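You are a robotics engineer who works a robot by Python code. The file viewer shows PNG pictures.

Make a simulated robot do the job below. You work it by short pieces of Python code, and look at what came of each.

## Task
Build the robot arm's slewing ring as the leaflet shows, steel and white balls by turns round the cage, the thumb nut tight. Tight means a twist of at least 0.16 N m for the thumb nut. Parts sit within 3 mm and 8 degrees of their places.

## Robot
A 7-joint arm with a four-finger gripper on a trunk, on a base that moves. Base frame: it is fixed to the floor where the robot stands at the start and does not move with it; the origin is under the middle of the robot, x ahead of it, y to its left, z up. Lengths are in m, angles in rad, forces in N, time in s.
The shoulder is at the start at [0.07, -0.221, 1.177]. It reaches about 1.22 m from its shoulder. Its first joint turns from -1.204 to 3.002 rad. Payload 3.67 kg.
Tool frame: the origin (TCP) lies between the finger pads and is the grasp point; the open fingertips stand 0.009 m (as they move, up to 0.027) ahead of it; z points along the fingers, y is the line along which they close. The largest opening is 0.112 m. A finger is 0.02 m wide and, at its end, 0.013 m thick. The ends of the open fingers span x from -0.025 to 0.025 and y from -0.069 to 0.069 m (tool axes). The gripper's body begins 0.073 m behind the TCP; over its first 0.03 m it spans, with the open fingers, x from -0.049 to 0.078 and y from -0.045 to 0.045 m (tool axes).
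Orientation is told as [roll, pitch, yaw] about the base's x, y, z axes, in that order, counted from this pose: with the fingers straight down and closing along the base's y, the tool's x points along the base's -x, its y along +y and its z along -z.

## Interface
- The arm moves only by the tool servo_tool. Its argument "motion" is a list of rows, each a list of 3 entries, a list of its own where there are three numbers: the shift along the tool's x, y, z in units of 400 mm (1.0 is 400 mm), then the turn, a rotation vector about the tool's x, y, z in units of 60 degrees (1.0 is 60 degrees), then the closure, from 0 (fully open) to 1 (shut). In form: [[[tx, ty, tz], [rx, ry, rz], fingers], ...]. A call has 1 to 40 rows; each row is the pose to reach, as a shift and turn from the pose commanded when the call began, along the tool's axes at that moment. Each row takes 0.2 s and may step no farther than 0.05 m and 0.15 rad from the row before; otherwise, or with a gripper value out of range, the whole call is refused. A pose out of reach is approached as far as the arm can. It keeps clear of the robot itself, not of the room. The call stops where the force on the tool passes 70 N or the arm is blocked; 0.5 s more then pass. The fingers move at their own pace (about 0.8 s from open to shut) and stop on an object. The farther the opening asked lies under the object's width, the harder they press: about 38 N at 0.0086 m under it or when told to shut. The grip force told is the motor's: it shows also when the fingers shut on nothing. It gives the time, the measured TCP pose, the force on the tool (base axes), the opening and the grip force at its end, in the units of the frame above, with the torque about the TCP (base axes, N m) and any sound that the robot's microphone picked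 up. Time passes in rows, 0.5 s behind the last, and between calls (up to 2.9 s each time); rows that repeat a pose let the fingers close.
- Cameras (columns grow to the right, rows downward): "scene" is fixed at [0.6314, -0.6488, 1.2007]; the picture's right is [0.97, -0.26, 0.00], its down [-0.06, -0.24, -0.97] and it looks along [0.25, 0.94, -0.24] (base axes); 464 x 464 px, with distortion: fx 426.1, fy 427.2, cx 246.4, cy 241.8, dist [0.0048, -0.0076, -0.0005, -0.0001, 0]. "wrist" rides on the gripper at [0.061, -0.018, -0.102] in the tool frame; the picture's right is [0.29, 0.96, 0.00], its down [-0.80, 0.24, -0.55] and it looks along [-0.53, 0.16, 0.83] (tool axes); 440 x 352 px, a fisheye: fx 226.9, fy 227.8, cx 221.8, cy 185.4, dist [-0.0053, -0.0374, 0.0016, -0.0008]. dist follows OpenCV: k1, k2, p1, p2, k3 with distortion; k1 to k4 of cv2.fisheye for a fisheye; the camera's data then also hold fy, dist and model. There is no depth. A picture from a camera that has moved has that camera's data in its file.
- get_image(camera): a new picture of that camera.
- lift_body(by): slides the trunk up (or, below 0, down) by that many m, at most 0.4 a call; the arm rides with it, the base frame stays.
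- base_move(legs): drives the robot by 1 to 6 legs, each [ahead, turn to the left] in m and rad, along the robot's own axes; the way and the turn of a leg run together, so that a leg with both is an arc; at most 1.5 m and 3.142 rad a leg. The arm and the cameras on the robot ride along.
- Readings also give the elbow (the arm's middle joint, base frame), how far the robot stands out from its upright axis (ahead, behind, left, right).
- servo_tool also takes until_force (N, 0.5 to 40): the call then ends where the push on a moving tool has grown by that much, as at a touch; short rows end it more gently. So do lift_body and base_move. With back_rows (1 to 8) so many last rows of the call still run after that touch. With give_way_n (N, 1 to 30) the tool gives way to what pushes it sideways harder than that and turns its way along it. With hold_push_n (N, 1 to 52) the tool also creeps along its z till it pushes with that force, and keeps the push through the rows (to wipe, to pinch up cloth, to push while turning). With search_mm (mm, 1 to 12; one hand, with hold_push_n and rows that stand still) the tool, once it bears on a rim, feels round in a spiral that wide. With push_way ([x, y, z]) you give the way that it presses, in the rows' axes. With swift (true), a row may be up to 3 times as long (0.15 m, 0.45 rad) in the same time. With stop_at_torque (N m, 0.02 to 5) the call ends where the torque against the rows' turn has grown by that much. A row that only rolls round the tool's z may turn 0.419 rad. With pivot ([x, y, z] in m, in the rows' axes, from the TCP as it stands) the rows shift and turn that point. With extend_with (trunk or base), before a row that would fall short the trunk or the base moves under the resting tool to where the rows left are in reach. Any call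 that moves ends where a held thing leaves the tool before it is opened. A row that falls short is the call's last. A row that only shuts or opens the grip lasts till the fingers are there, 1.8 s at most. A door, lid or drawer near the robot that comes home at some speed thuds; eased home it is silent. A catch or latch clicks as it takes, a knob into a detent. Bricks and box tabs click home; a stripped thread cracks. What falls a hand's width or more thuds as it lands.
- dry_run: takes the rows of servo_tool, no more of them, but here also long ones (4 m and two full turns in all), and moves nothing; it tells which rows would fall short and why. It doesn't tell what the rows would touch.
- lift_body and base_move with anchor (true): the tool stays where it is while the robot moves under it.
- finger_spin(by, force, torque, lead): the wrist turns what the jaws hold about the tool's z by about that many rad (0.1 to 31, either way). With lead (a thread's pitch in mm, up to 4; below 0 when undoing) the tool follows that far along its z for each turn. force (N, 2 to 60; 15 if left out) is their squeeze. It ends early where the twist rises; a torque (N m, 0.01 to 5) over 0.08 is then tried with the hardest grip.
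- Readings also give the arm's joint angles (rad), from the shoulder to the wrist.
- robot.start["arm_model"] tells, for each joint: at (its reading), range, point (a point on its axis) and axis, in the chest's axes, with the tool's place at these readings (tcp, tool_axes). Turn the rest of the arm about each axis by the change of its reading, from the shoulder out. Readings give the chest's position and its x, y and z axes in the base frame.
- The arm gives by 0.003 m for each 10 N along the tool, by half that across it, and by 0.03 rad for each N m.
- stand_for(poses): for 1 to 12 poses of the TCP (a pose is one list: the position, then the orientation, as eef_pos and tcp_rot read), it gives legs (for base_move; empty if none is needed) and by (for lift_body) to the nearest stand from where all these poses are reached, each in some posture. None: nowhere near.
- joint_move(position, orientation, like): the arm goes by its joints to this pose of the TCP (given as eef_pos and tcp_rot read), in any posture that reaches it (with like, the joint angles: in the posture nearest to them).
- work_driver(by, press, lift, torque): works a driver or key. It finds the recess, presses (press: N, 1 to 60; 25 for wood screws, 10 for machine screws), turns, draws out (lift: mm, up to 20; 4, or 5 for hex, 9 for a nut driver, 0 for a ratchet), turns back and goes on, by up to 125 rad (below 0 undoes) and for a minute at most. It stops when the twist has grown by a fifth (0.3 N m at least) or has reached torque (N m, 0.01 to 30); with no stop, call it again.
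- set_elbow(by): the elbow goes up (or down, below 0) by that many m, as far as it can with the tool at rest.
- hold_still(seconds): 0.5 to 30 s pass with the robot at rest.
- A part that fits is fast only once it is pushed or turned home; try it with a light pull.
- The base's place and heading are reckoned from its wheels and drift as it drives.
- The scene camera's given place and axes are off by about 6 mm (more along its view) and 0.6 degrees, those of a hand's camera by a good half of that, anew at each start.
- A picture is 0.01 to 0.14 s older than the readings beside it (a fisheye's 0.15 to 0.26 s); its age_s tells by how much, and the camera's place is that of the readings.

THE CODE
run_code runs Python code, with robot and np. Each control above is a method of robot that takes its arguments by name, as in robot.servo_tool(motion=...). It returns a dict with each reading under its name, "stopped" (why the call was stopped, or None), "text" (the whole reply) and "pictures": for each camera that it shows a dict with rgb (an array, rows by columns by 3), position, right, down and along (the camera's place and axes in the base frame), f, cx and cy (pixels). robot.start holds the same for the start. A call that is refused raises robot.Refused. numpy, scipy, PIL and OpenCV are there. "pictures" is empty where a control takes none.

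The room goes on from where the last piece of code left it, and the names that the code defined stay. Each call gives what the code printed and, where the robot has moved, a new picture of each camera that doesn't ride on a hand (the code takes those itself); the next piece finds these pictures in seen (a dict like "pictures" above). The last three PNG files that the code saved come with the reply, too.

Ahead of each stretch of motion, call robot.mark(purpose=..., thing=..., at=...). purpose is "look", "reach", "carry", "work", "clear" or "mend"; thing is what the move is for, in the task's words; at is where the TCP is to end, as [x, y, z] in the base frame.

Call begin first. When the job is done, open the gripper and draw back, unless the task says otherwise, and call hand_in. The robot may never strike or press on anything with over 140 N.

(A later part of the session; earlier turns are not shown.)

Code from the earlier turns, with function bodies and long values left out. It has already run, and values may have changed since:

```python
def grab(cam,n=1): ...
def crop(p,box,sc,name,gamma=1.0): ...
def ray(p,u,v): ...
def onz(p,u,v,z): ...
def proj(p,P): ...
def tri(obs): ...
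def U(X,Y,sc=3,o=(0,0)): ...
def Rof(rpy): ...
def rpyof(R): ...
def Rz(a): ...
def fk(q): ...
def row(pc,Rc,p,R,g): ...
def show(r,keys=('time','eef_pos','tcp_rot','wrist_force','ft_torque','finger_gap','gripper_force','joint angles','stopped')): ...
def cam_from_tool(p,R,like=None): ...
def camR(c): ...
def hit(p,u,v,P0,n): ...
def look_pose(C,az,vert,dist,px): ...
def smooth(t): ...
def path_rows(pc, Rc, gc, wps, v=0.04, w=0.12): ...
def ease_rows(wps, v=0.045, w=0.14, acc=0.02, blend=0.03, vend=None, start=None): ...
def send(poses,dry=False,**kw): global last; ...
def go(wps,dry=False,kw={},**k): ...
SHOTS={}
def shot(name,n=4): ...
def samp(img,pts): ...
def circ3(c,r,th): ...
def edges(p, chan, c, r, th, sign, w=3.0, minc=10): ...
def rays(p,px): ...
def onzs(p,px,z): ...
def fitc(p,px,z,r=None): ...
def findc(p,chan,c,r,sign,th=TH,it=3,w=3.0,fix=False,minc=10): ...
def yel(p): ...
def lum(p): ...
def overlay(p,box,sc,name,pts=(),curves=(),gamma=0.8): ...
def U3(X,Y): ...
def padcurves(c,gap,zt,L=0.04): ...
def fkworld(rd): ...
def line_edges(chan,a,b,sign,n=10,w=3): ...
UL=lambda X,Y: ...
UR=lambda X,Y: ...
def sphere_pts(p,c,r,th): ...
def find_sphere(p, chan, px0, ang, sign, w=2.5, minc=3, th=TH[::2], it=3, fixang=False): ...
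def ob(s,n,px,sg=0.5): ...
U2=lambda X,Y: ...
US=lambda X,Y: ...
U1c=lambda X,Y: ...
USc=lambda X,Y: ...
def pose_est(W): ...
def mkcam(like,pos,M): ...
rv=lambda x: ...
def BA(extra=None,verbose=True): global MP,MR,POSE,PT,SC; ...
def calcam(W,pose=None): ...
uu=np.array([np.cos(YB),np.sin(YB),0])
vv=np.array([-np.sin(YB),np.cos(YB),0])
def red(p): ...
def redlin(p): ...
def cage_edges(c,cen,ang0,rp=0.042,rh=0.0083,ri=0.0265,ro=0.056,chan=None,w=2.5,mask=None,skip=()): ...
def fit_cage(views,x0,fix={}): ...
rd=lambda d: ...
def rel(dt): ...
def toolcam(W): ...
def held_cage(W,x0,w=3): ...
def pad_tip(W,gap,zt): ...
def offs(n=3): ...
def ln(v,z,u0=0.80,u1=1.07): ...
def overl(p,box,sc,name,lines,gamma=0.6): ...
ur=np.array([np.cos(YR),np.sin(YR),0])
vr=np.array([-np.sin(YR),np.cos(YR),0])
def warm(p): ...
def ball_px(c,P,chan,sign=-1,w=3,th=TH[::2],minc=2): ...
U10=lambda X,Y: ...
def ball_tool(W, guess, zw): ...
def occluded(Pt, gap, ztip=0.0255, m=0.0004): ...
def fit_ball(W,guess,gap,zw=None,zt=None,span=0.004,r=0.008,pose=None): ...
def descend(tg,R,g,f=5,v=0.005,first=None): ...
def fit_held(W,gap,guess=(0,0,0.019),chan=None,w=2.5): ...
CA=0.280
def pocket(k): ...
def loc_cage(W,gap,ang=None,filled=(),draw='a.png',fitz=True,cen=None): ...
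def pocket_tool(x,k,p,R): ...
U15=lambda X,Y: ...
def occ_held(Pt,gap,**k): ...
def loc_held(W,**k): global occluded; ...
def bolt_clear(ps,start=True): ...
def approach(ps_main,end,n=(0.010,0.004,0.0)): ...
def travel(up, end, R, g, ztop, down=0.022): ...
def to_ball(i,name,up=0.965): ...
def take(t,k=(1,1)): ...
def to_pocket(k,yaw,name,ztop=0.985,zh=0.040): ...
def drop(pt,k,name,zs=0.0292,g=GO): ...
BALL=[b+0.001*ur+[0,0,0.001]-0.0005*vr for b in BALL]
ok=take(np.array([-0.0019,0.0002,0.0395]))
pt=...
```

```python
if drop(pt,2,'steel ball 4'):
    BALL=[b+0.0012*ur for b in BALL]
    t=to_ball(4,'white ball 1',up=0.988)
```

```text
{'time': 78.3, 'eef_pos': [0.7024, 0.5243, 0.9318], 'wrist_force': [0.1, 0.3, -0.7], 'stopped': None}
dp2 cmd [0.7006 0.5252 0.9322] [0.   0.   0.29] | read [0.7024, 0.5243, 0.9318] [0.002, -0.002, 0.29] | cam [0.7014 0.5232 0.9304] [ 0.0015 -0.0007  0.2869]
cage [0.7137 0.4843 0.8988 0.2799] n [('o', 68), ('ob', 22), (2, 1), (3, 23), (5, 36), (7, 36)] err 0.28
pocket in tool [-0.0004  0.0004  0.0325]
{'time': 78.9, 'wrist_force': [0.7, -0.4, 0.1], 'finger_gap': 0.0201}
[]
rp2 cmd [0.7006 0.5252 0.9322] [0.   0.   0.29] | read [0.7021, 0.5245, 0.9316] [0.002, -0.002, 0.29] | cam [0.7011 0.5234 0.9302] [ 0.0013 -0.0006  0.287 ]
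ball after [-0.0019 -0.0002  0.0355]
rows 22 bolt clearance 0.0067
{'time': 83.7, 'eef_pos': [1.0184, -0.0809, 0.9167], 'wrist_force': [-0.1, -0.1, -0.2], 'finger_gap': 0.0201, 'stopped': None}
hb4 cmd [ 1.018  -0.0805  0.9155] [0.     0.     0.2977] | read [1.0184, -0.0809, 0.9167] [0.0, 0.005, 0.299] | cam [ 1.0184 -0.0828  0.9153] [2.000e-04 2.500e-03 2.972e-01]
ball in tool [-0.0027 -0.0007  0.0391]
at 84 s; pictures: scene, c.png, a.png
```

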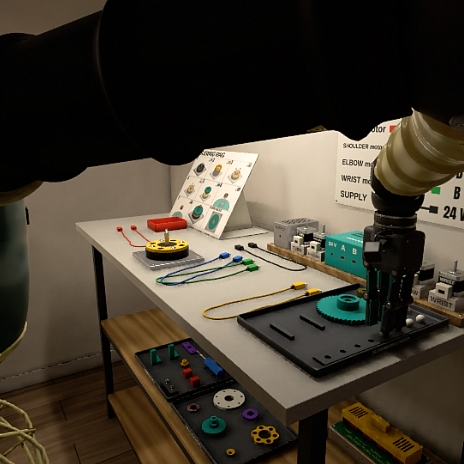

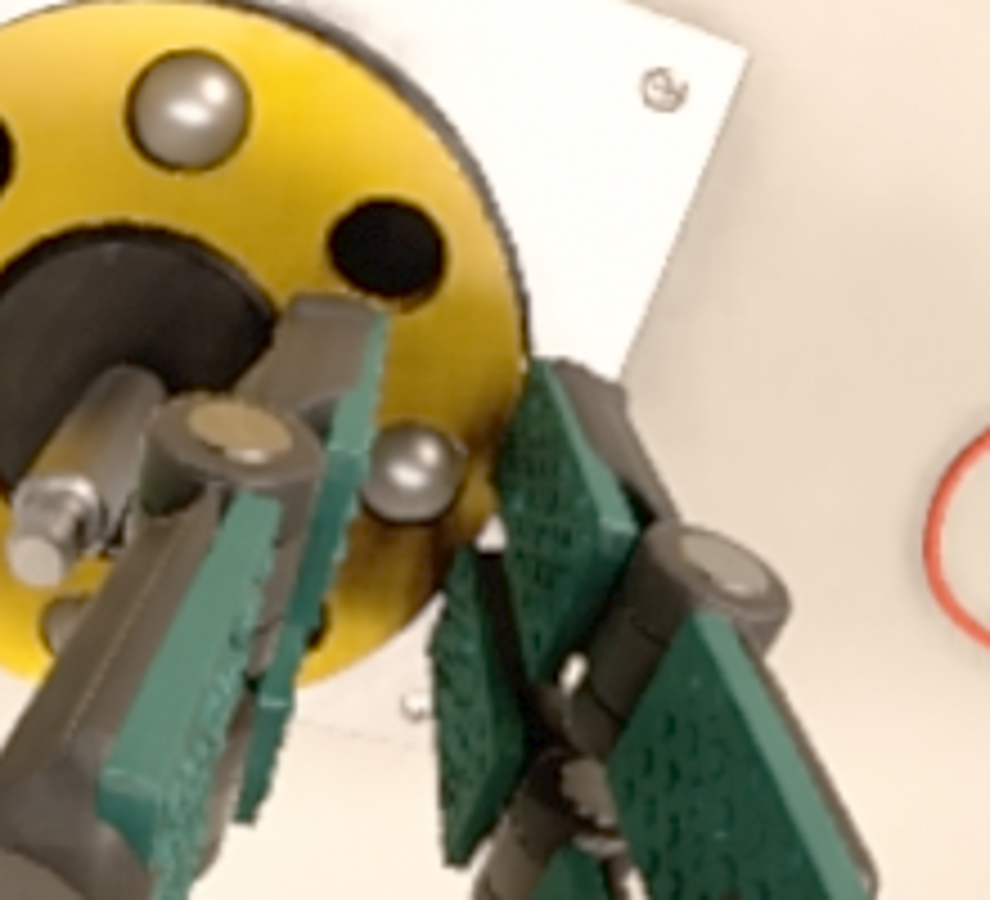

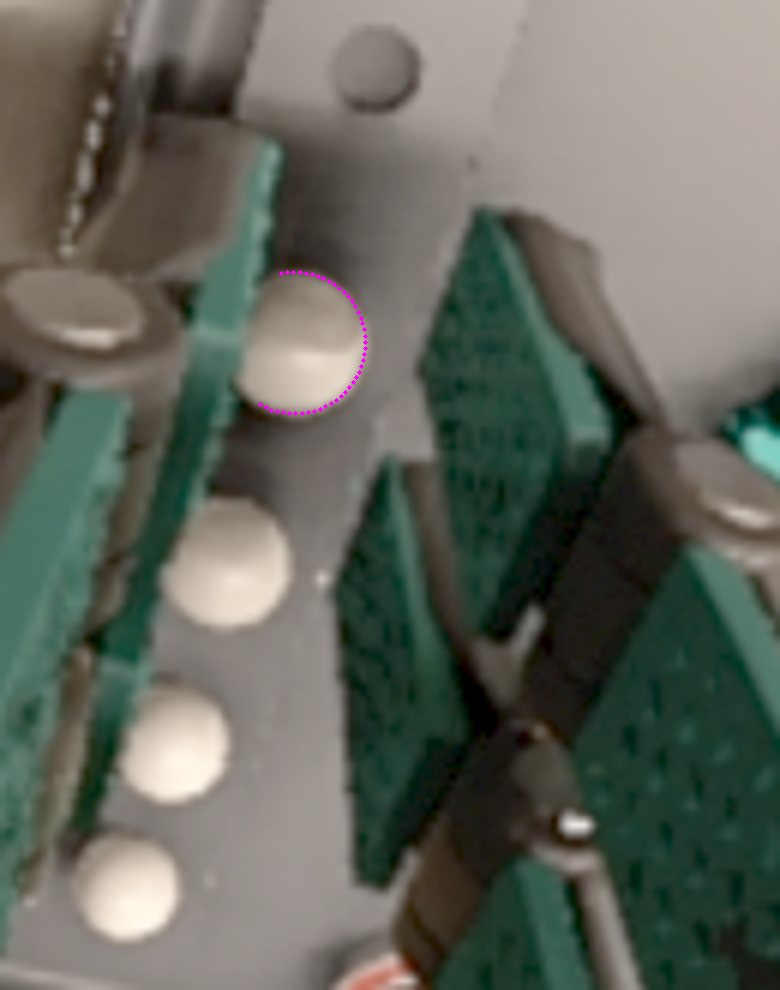

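```python
ok=take(np.array([-0.0018,-0.0008,0.0399]));print(ok)
OFFA=np.array([0.0010,0.0004,-0.0010])
if ok: pt=to_pocket(5,CA+np.pi/4,'white ball 1',ztop=0.975)
```

```text
{'time': 85.2, 'eef_pos': [1.0206, -0.0804, 0.8985], 'wrist_force': [0.4, -0.9, 0.5], 'stopped': None}
{'time': 85.9, 'wrist_force': [0.2, 0.0, -0.1], 'finger_gap': 0.0122, 'gripper_force': 17.1}
True
rows 20 bolt clearance 0.0116
{'time': 90.3, 'eef_pos': [0.6932, 0.4483, 0.9423], 'wrist_force': [0.6, 0.1, -0.2], 'finger_gap': 0.0118, 'gripper_force': 16.9, 'joint angles': [1.89, 0.119, 1.236, 1.909, -1.354, -1.201, 1.026], 'stopped': None}
hp5 cmd [0.6923 0.4483 0.9427] [0.     0.     1.0654] | read [0.6932, 0.4483, 0.9423] [-0.003, 0.0, 1.062] | cam [0.6938 0.4473 0.9424] [-0.0034  0.0026  1.0612]
on y=0: [0.0001 0.     0.0185] on x=0: [0.     0.     0.0188] by size: [ 0.0014 -0.0007  0.016 ] e 0.26 26
cage [0.7121 0.4852 0.9014 0.2808] n [('o', 18), ('ob', 22), (5, 4), (7, 19)] err 0.3
pocket in tool [0.0011 0.0017 0.0405]
at 90 s; pictures: scene, b.png
```

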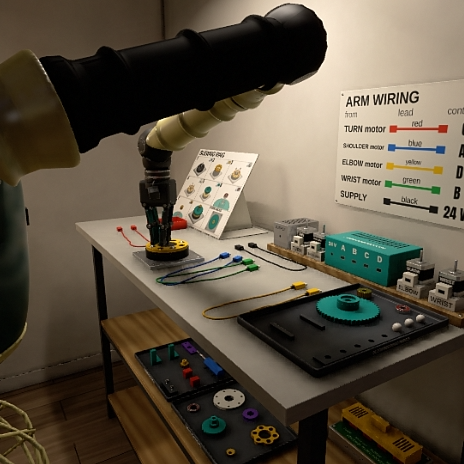

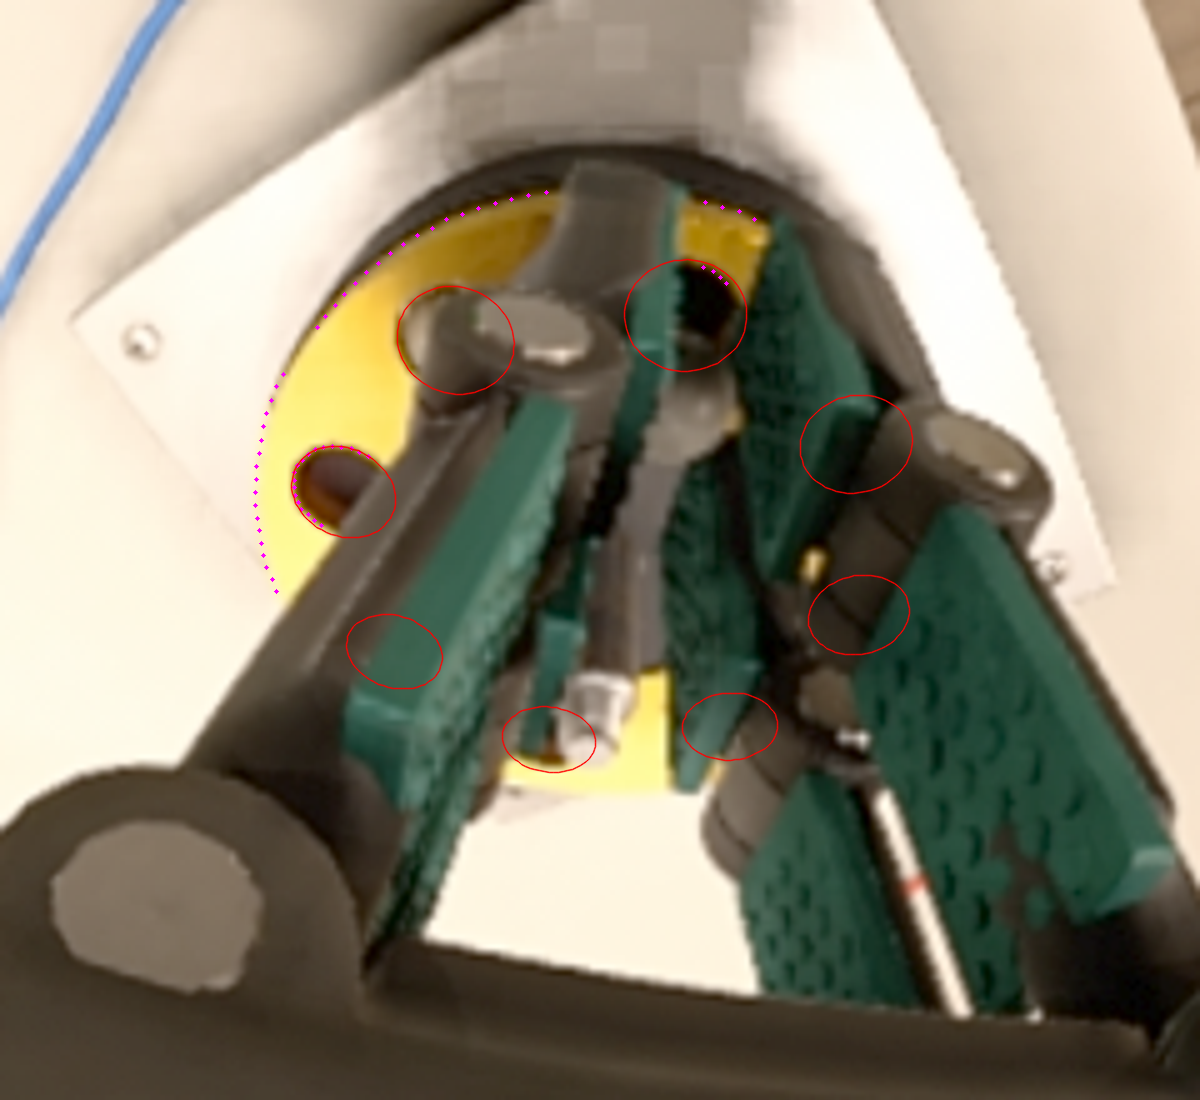

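```python
if drop(pt*[0.8,0.85,1],5,'white ball 1',zs=0.0302):
    BALL=[b+0.001*ur for b in BALL]
    t=to_ball(5,'white ball 2',up=0.975)
```

```text
{'time': 91.4, 'eef_pos': [0.6918, 0.449, 0.9323], 'wrist_force': [0.2, 0.2, -0.4], 'stopped': None}
dp5 cmd [0.6904 0.4479 0.9327] [0.     0.     1.0654] | read [0.6918, 0.449, 0.9323] [-0.002, -0.001, 1.061] | cam [0.6917 0.4475 0.9315] [-8.0000e-04 -9.0000e-04  1.0604e+00]
cage [0.7125 0.4861 0.8986 0.2831] n [('o', 18), ('ob', 22), (5, 2), (7, 19)] err 0.26
pocket in tool [-0.0011 -0.0002  0.0329]
{'time': 91.9, 'wrist_force': [0.7, -0.7, 0.7], 'finger_gap': 0.0198}
[]
rp5 cmd [0.6904 0.4479 0.9327] [0.     0.     1.0654] | read [0.692, 0.449, 0.9321] [-0.002, 0.001, 1.061] | cam [0.6919 0.4475 0.9313] [-4.0000e-04 -8.0000e-04  1.0604e+00]
ball after [-0.0035 -0.0006  0.0359]
rows 21 bolt clearance 0.0128
{'time': 97.0, 'eef_pos': [1.0504, -0.0711, 0.9148], 'wrist_force': [0.0, -0.1, -0.3], 'finger_gap': 0.0198, 'stopped': None}
hb5 cmd [ 1.0496 -0.0708  0.9155] [0.     0.     0.2977] | read [1.0504, -0.0711, 0.9148] [0.002, 0.0, 0.299] | cam [ 1.0489 -0.0719  0.9155] [0.002  0.0005 0.2985]
ball in tool [-0.0017  0.0009  0.0388]
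at 97 s; pictures: scene, c.png, a.png
```

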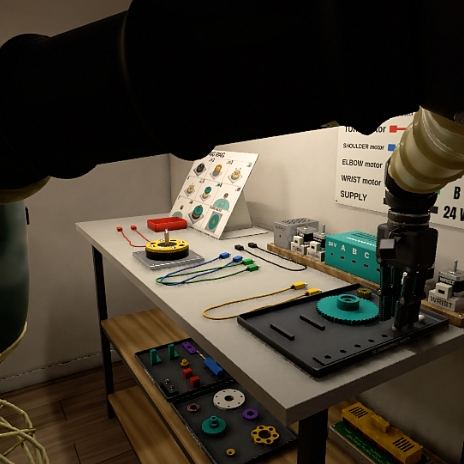

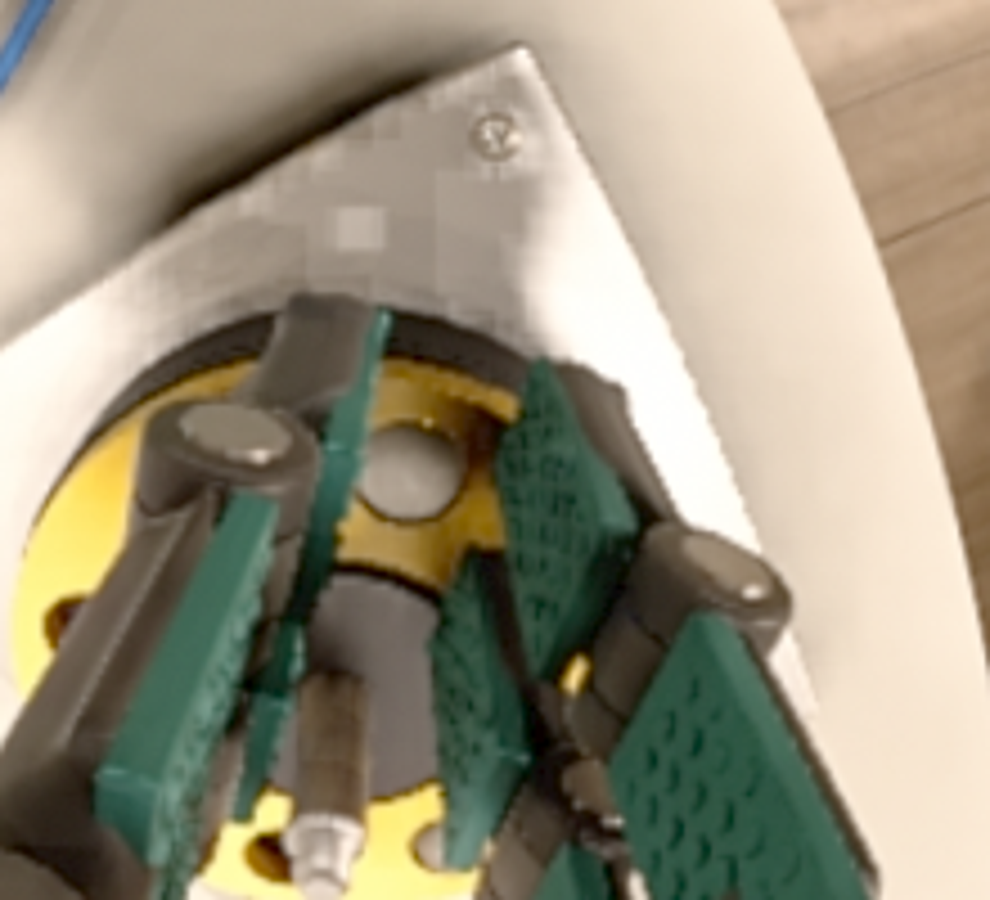

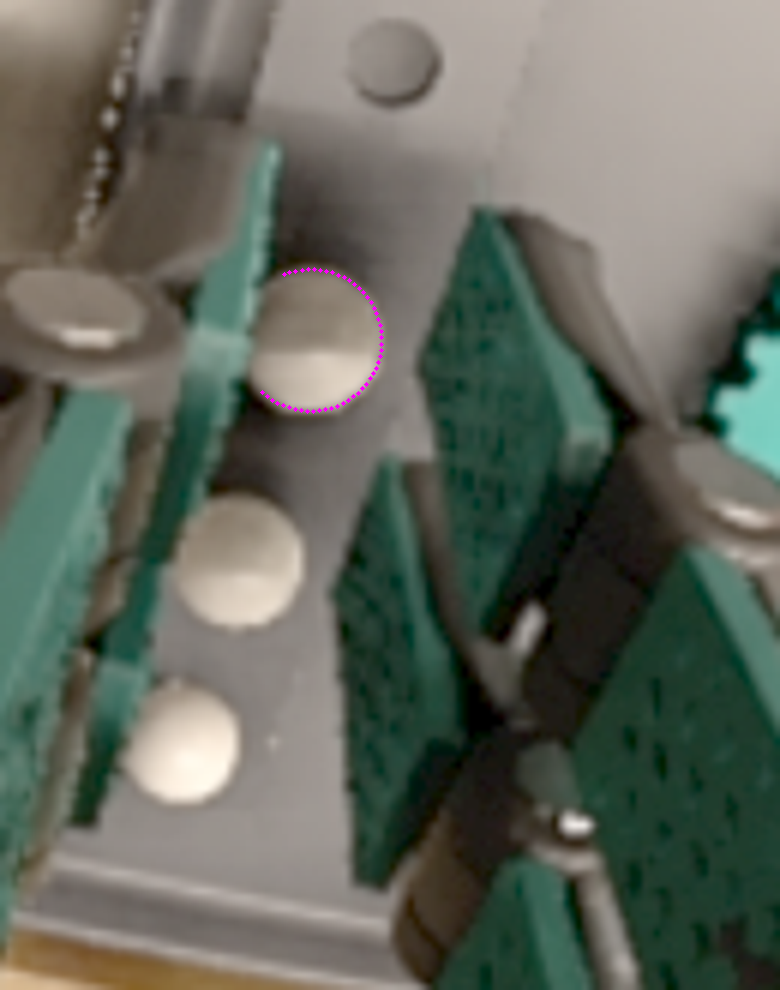

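```python
ok=take(np.array([-0.0012,0.0005,0.0396]));print(ok)
if ok: pt=to_pocket(1,CA+np.pi/4,'white ball 2',ztop=0.987)
def uvz(P): return np.round([P@uu,P@vv,P[2]],3)
print('board front bottom',uvz(onz(SC,*U(803,748),0.861)),uvz(onz(SC,*U(900,795),0.861)))
b0=onz(SC,*U(803,748),0.861)
print('board top',uvz(hit(SC,*U(803,733),b0,uu)))
for n,q in [('ctrl front bottom R',(1165,857)),('elbow blk bottom L',(1190,865)),('elbow blk bottom R',(1255,895)),('wrist blk bottom L',(1285,910)),('wrist blk bottom R',(1362,945))]:
    P=onz(SC,*U(*q),0.877);print(n,uvz(P))
Pw=onz(SC,*U(1285,910),0.877)
for n,q,du in [('wrist plug top',(1310,855),0.0),('wrist motor top',(1320,815),0.02),('wrist shaft',(1368,782),0.04),('elbow shaft',(1265,748),0.04),('ctrl top',(1170,757),0.0)]:
    print(n,uvz(hit(SC,*U(*q),Pw+du*uu,uu)))
print('nut',uvz(PT['nut']),'brg',uvz(PT['brg']),'b7',uvz(PT['b7']))
```

```text
{'time': 98.4, 'eef_pos': [1.0509, -0.0696, 0.8972], 'wrist_force': [0.9, -0.6, 0.8], 'stopped': None}
{'time': 99.0, 'wrist_force': [-1.7, -0.3, 1.2], 'finger_gap': 0.012, 'gripper_force': 12.6}
True
rows 22 bolt clearance 0.0078
{'time': 104.5, 'eef_pos': [0.7324, 0.5225, 0.9418], 'wrist_force': [0.0, -0.4, -0.7], 'finger_gap': 0.012, 'gripper_force': 11.8, 'joint angles': [1.859, 0.026, 1.239, 1.681, -1.302, -1.234, 0.892], 'stopped': None}
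hp1 cmd [0.7329 0.5217 0.9427] [0.     0.     1.0654] | read [0.7324, 0.5225, 0.9418] [-0.002, 0.003, 1.064] | cam [0.7338 0.522  0.943 ] [-0.0026  0.0027  1.0602]
on y=0: [0.0002 0.     0.0175] on x=0: [0.     0.0001 0.018 ] by size: [ 0.0035 -0.0016  0.0115] e 0.41 24
cage [0.7124 0.4844 0.9007 0.2825] n [('o', 105), (1, 4), (3, 36), (7, 32)] err 0.21
pocket in tool [ 0.001  -0.0002  0.0416]
board front bottom [1.11  0.189 0.861] [1.095 0.02  0.861]
board top [1.11  0.189 0.876]
ctrl front bottom R [ 1.133 -0.232  0.877]
elbow blk bottom L [ 1.135 -0.253  0.877]
elbow blk bottom R [ 1.126 -0.312  0.877]
wrist blk bottom L [ 1.12  -0.339  0.877]
wrist blk bottom R [ 1.113 -0.398  0.877]
wrist plug top [ 1.12  -0.352  0.919]
wrist motor top [ 1.14  -0.342  0.939]
wrist shaft [ 1.16  -0.359  0.962]
elbow shaft [ 1.16  -0.284  0.966]
ctrl top [ 1.12  -0.238  0.955]
nut [ 1.062 -0.227  0.877] brg [ 1.071 -0.318  0.87 ] b7 [ 1.049 -0.372  0.874]
at 105 s; pictures: scene, b.png
```

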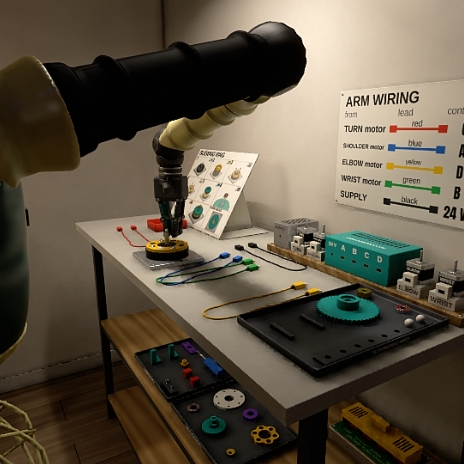

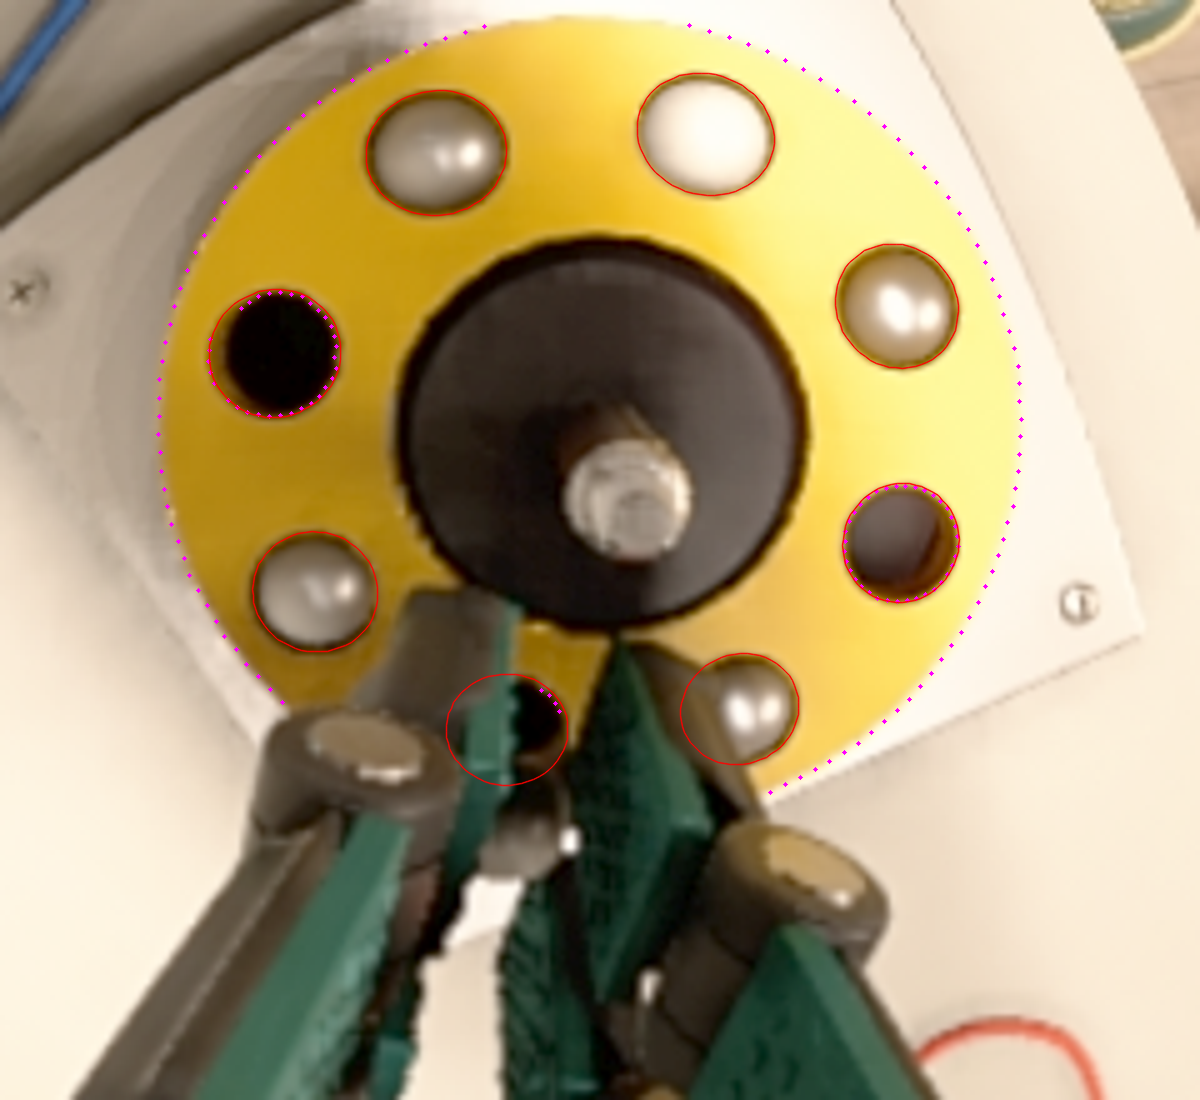

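```python
if drop(pt*[0.7,0.85,1],1,'white ball 2',zs=0.0302):
    BALL=[b+0.0005*ur for b in BALL]
    t=to_ball(6,'white ball 3',up=0.99)
```

```text
{'time': 105.8, 'eef_pos': [0.7338, 0.5212, 0.9316], 'wrist_force': [1.3, 0.6, 0.6], 'stopped': None}
dp1 cmd [0.7326 0.5208 0.9322] [0.     0.     1.0654] | read [0.7338, 0.5212, 0.9316] [-0.002, 0.003, 1.064] | cam [0.7348 0.5203 0.9322] [-0.0016  0.0038  1.0606]
cage [0.7132 0.4852 0.9007 0.2854] n [('o', 100), (1, 2), (3, 36), (7, 33)] err 0.26
pocket in tool [-0.001   0.0014  0.0313]
{'time': 106.4, 'wrist_force': [0.1, 0.3, 0.4], 'finger_gap': 0.02}
[]
rp1 cmd [0.7326 0.5208 0.9322] [0.     0.     1.0654] | read [0.7339, 0.5212, 0.9313] [-0.002, 0.003, 1.064] | cam [0.7348 0.5204 0.932 ] [-0.0019  0.0042  1.0607]
ball after [-0.0013  0.0022  0.0343]
rows 22 bolt clearance 0.0063
{'time': 111.2, 'eef_pos': [1.0836, -0.0612, 0.9146], 'wrist_force': [0.6, 1.0, 0.1], 'finger_gap': 0.02, 'stopped': None}
hb6 cmd [ 1.0807 -0.0613  0.9155] [0.     0.     0.2977] | read [1.0836, -0.0612, 0.9146] [0.002, -0.004, 0.302] | cam [ 1.0828 -0.0612  0.9146] [ 0.001  -0.0053  0.3   ]
ball in tool [0.0003 0.0009 0.0387]
at 111 s; pictures: scene, c.png, a.png
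```

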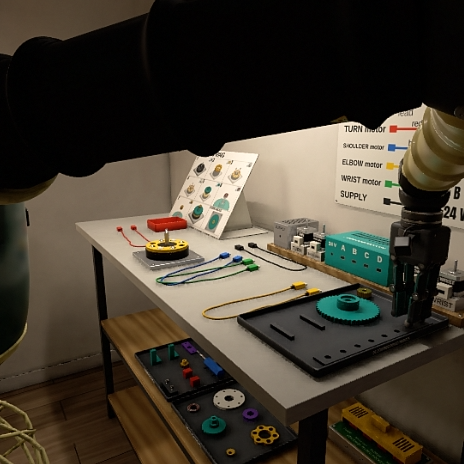

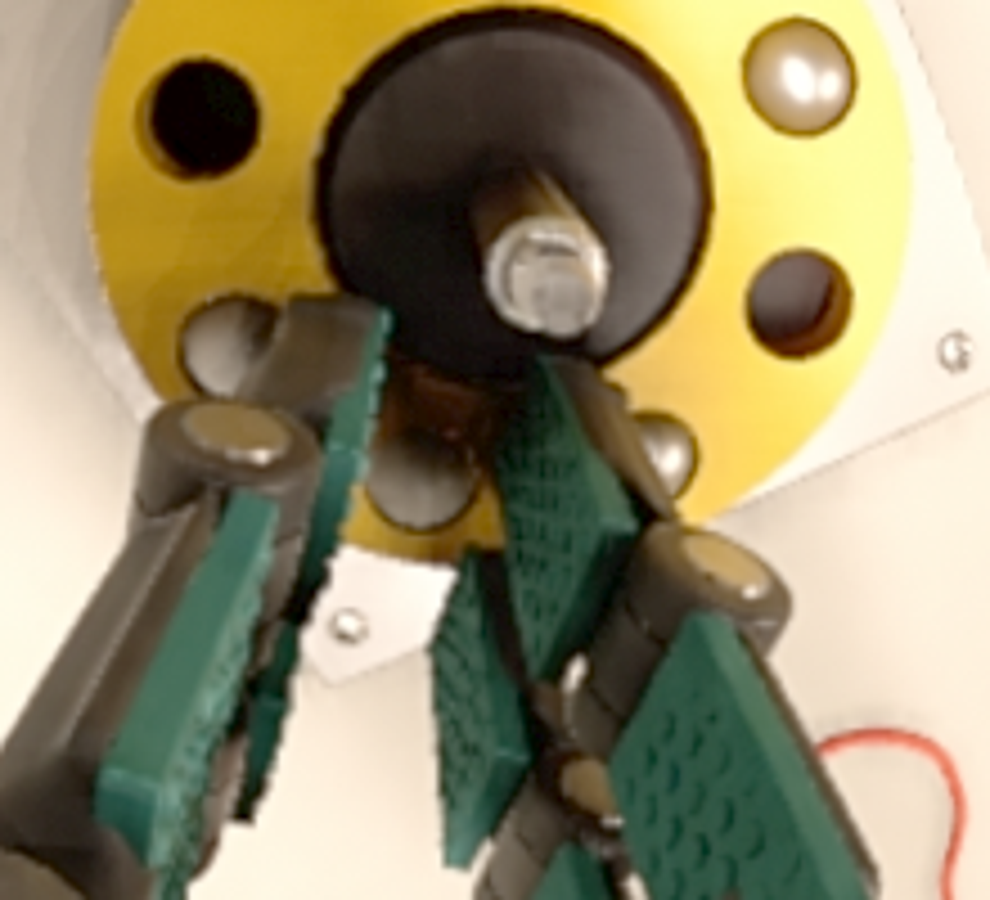

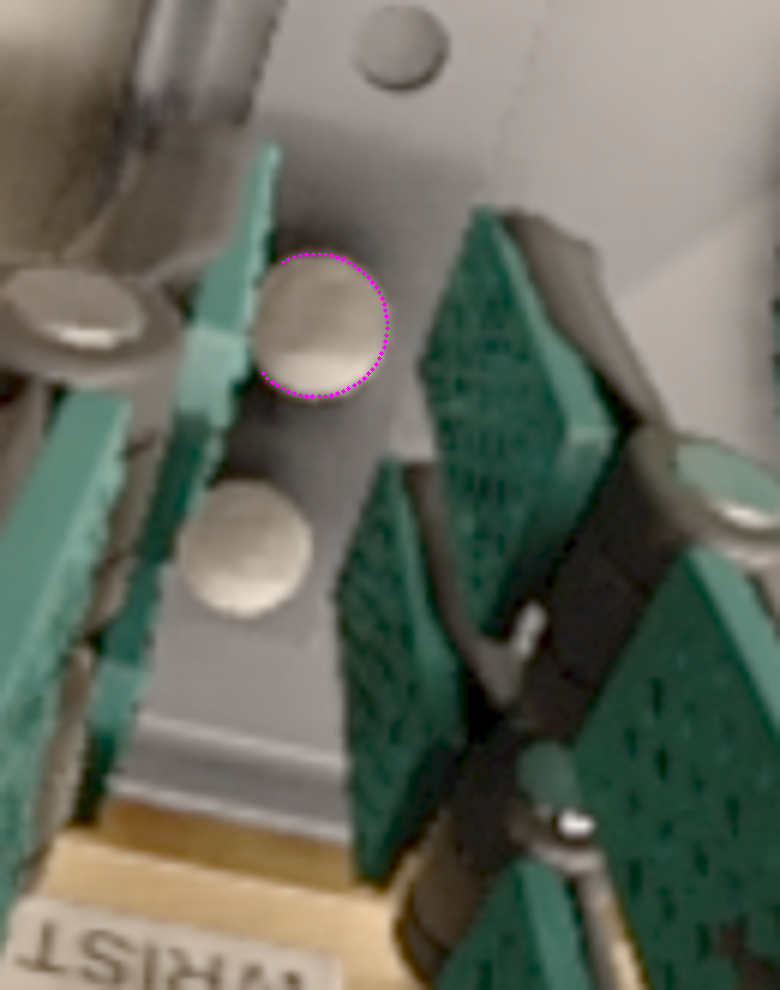

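```python
ok=take(np.array([0.0005,0.0004,0.0395]));print(ok)
if ok: pt=to_pocket(7,CA-np.pi/4,'white ball 3',ztop=0.978)
```

```text
{'time': 113.2, 'eef_pos': [1.0801, -0.061, 0.8969], 'wrist_force': [-0.2, 0.4, -0.1], 'stopped': None}
{'time': 114.1, 'wrist_force': [0.1, -0.1, -0.1], 'finger_gap': 0.0119, 'gripper_force': 16.3}
True
rows 20 bolt clearance 0.009
{'time': 118.6, 'eef_pos': [0.7502, 0.4657, 0.9431], 'wrist_force': [-0.1, -0.1, -0.5], 'finger_gap': 0.0119, 'gripper_force': 16.1, 'joint angles': [1.948, 0.108, 1.148, 1.799, -1.257, -1.138, 2.438], 'stopped': None}
hp7 cmd [0.7493 0.4647 0.9427] [ 0.      0.     -0.5054] | read [0.7502, 0.4657, 0.9431] [-0.002, 0.001, -0.504] | cam [0.7494 0.4654 0.9428] [-0.0018  0.0015 -0.5039]
on y=0: [-0.0014 -0.      0.0212] on x=0: [ 0.     -0.0004  0.0185] by size: [-0.0017  0.0003  0.0219] e 0.13 24
cage [0.7133 0.483  0.9008 0.2795] n [('o', 112), (3, 36), (7, 4)] err 0.2
pocket in tool [-0.0012 -0.0026  0.0423]
at 119 s; pictures: scene, b.png
```

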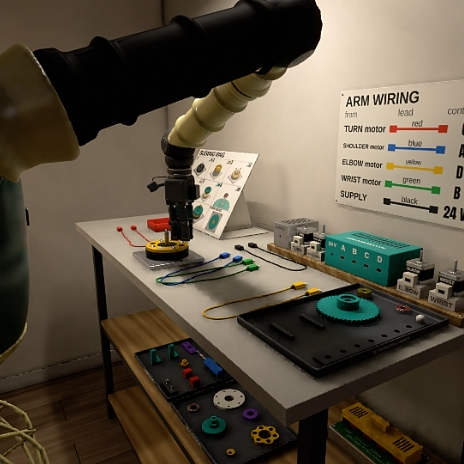

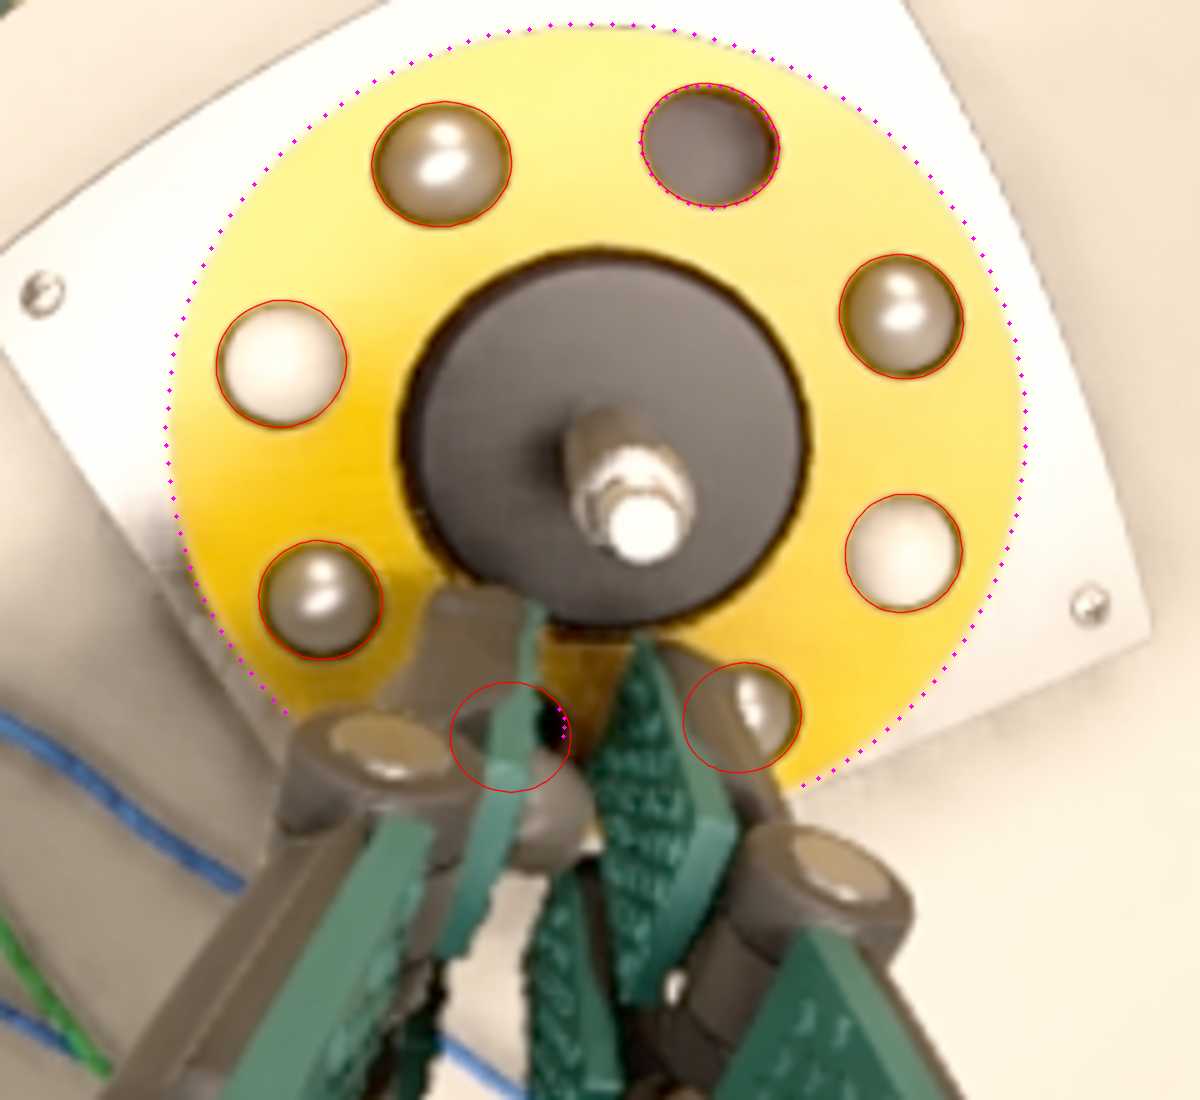

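```python
if drop(pt*[0.9,0.85,1],7,'white ball 3',zs=0.0302):
    t=to_ball(7,'white ball 4',up=0.975)
    crop(SHOTS['hb7'],(150,60,400,290),5,'b.png',0.7)
```

```text
{'time': 120.1, 'eef_pos': [0.7491, 0.4633, 0.9313], 'wrist_force': [-0.3, -0.1, 0.0], 'stopped': None}
dp7 cmd [0.749  0.4623 0.9315] [ 0.      0.     -0.5054] | read [0.7491, 0.4633, 0.9313] [0.0, 0.001, -0.504] | cam [0.7486 0.463  0.9316] [ 4.000e-04  2.400e-03 -5.043e-01]
cage [0.7129 0.4834 0.9006 0.2825] n [('o', 99), (3, 36), (7, 2)] err 0.14
pocket in tool [-0.0006  0.0003  0.0312]
{'time': 120.6, 'wrist_force': [0.7, -0.1, 0.3], 'finger_gap': 0.0199}
[]
rp7 cmd [0.749  0.4623 0.9315] [ 0.      0.     -0.5054] | read [0.7495, 0.4632, 0.9311] [-0.002, 0.001, -0.504] | cam [0.749  0.463  0.9313] [ 3.000e-04  2.800e-03 -5.043e-01]
ball after [-0.0001  0.0005  0.0342]
rows 21 bolt clearance 0.0099
{'time': 125.3, 'eef_pos': [1.1124, -0.0515, 0.9153], 'wrist_force': [0.8, 0.3, -0.3], 'finger_gap': 0.0199, 'stopped': None}
hb7 cmd [ 1.1113 -0.0519  0.9155] [0.     0.     0.2977] | read [1.1124, -0.0515, 0.9153] [-0.003, 0.001, 0.293] | cam [ 1.112  -0.0515  0.915 ] [-0.0012 -0.0013  0.2911]
ball in tool [-0.001   0.0006  0.0384]
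at 125 s; pictures: scene, c.png, a.png, b.png
```

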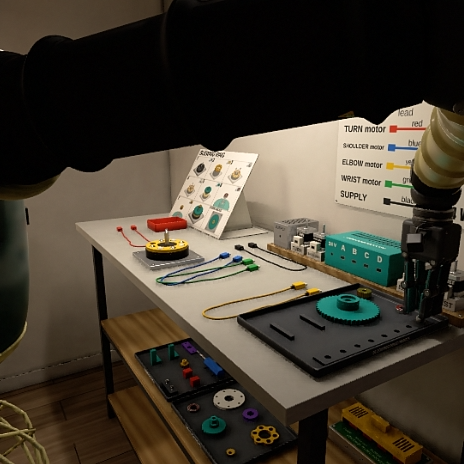

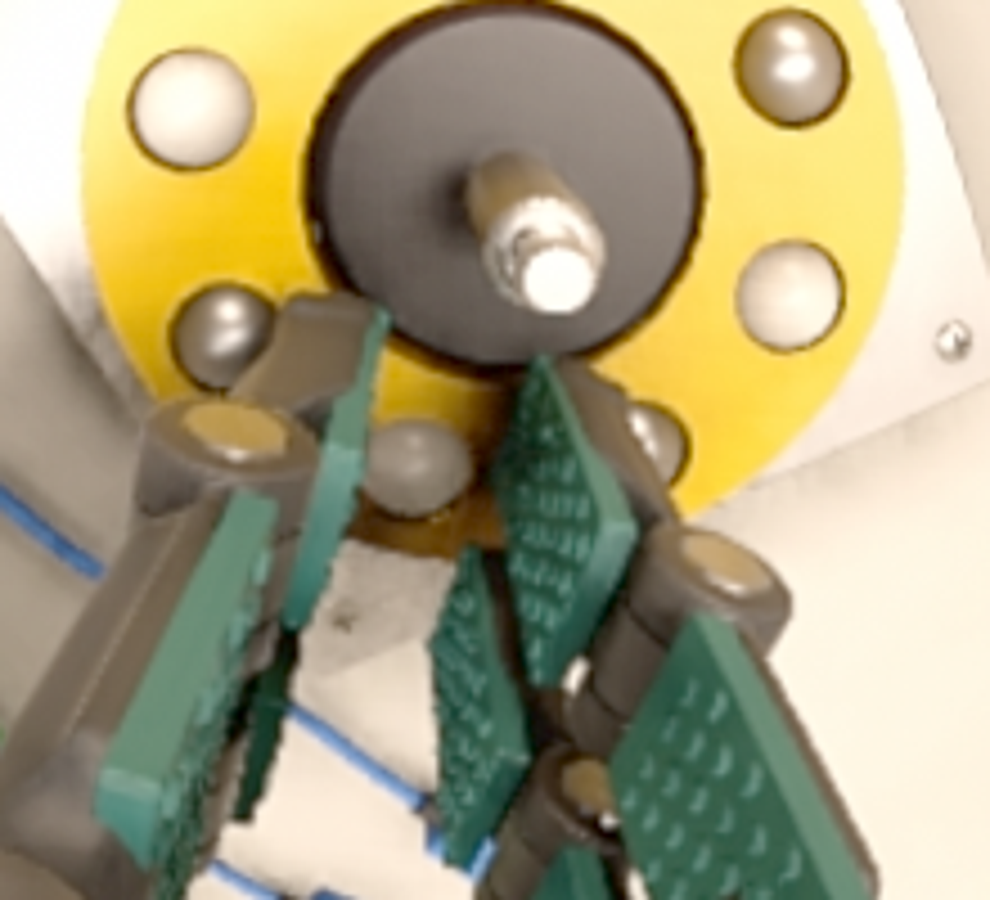

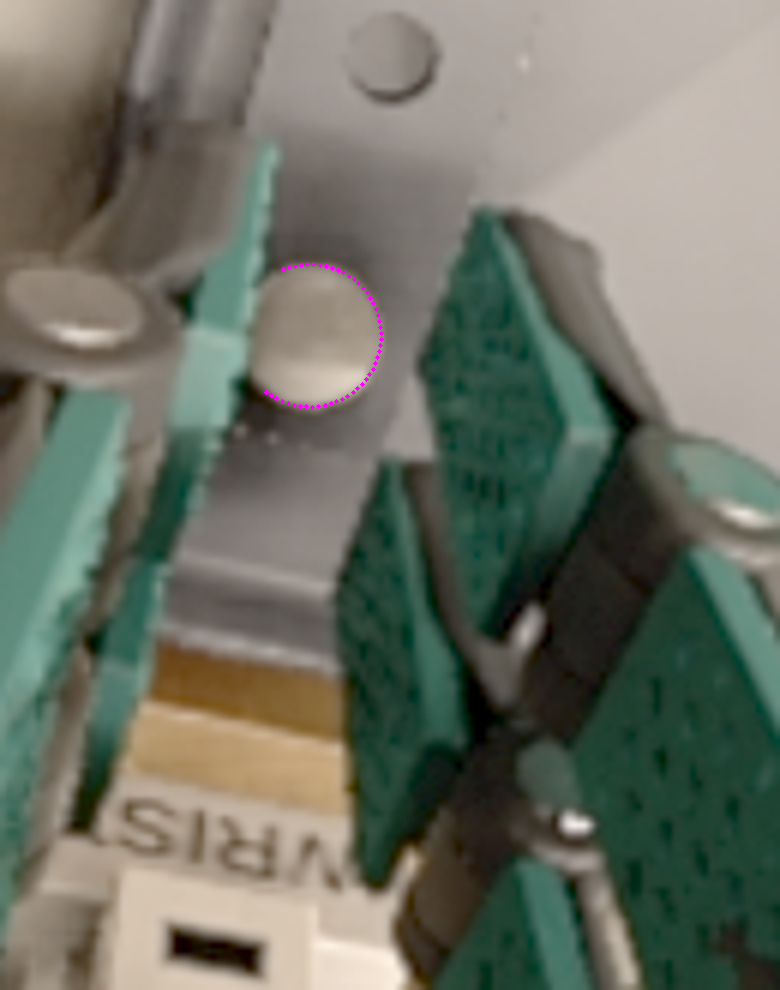

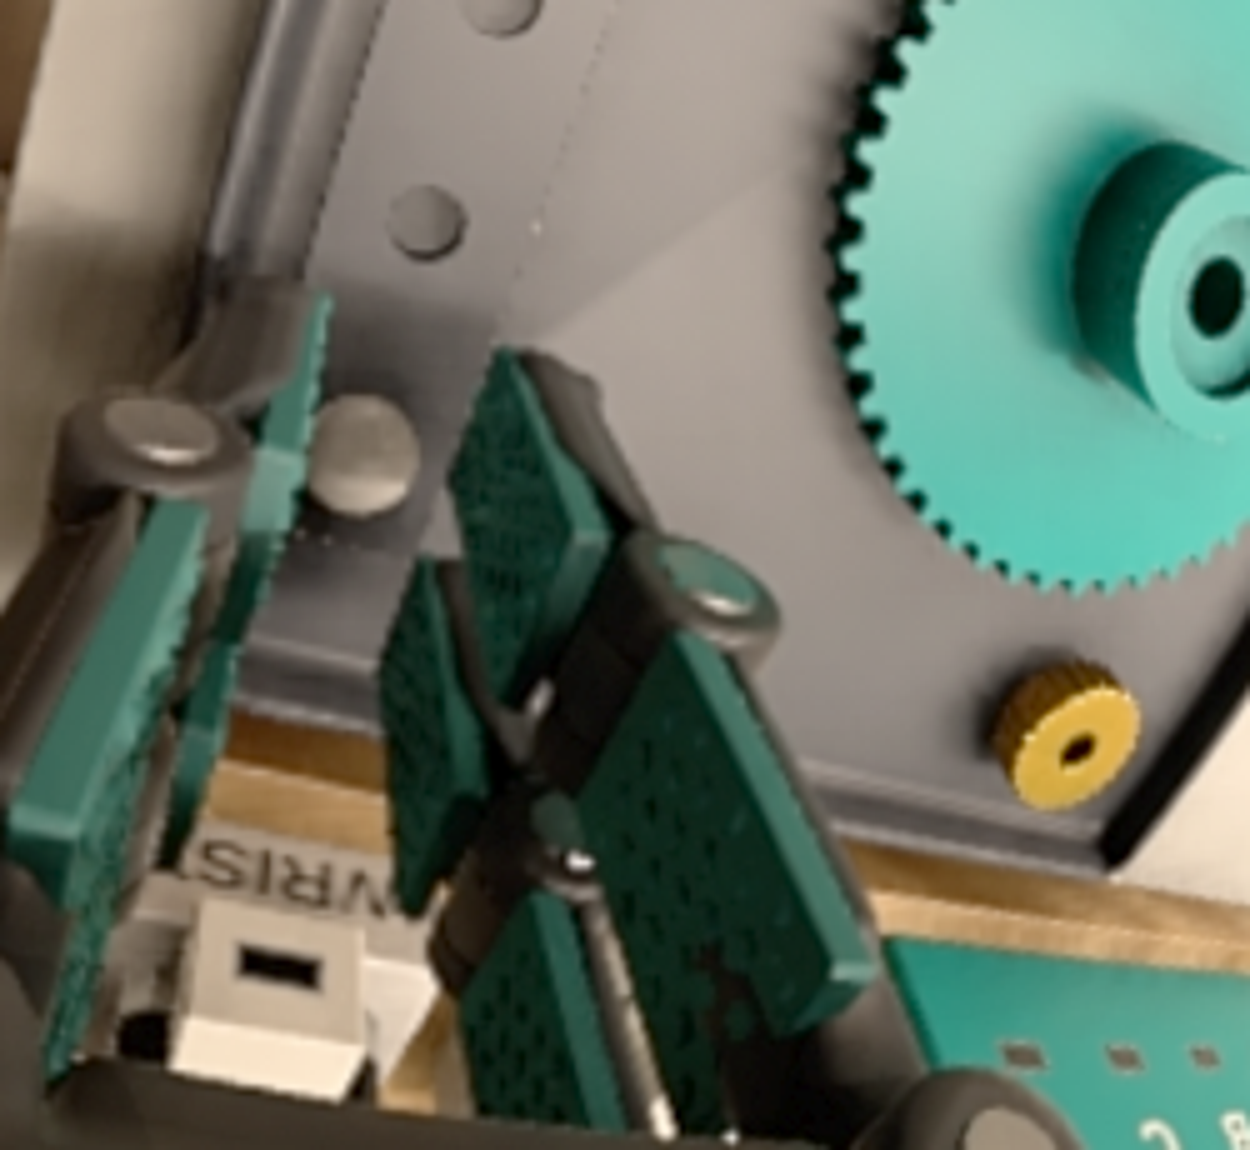

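```python
ok=take(np.array([-0.0006,0.0002,0.0393]));print(ok)
OFFA=np.array([0.0012,0.0015,-0.0008])
if ok: pt=to_pocket(3,CA-np.pi/4,'white ball 4',ztop=0.988)
```

```text
{'time': 126.6, 'eef_pos': [1.1118, -0.0512, 0.898], 'wrist_force': [0.1, -0.2, -0.1], 'stopped': None}
{'time': 128.1, 'wrist_force': [-0.5, 0.0, 0.1], 'finger_gap': 0.0122, 'gripper_force': 16.3}
True
rows 22 bolt clearance 0.0089
{'time': 133.3, 'eef_pos': [0.6753, 0.5048, 0.9411], 'wrist_force': [0.2, -1.2, 0.0], 'finger_gap': 0.0122, 'gripper_force': 16.0, 'joint angles': [1.953, -0.016, 1.18, 1.792, -1.25, -1.124, 2.559], 'stopped': None}
hp3 cmd [0.6757 0.5042 0.9425] [ 0.      0.     -0.5054] | read [0.6753, 0.5048, 0.9411] [0.0, 0.0, -0.506] | cam [0.676  0.5049 0.9405] [ 2.000e-04  1.200e-03 -5.075e-01]
on y=0: [-0.0017  0.      0.0226] on x=0: [ 0.     -0.0005  0.0193] by size: [ 0.0029 -0.0018  0.0136] e 0.4 24
cage [0.7135 0.4836 0.9015 0.2994] n [('o', 20), ('ob', 21), (3, 5)] err 0.13
pocket in tool [-0.0011 -0.0019  0.0397]
at 133 s; pictures: scene, b.png
```

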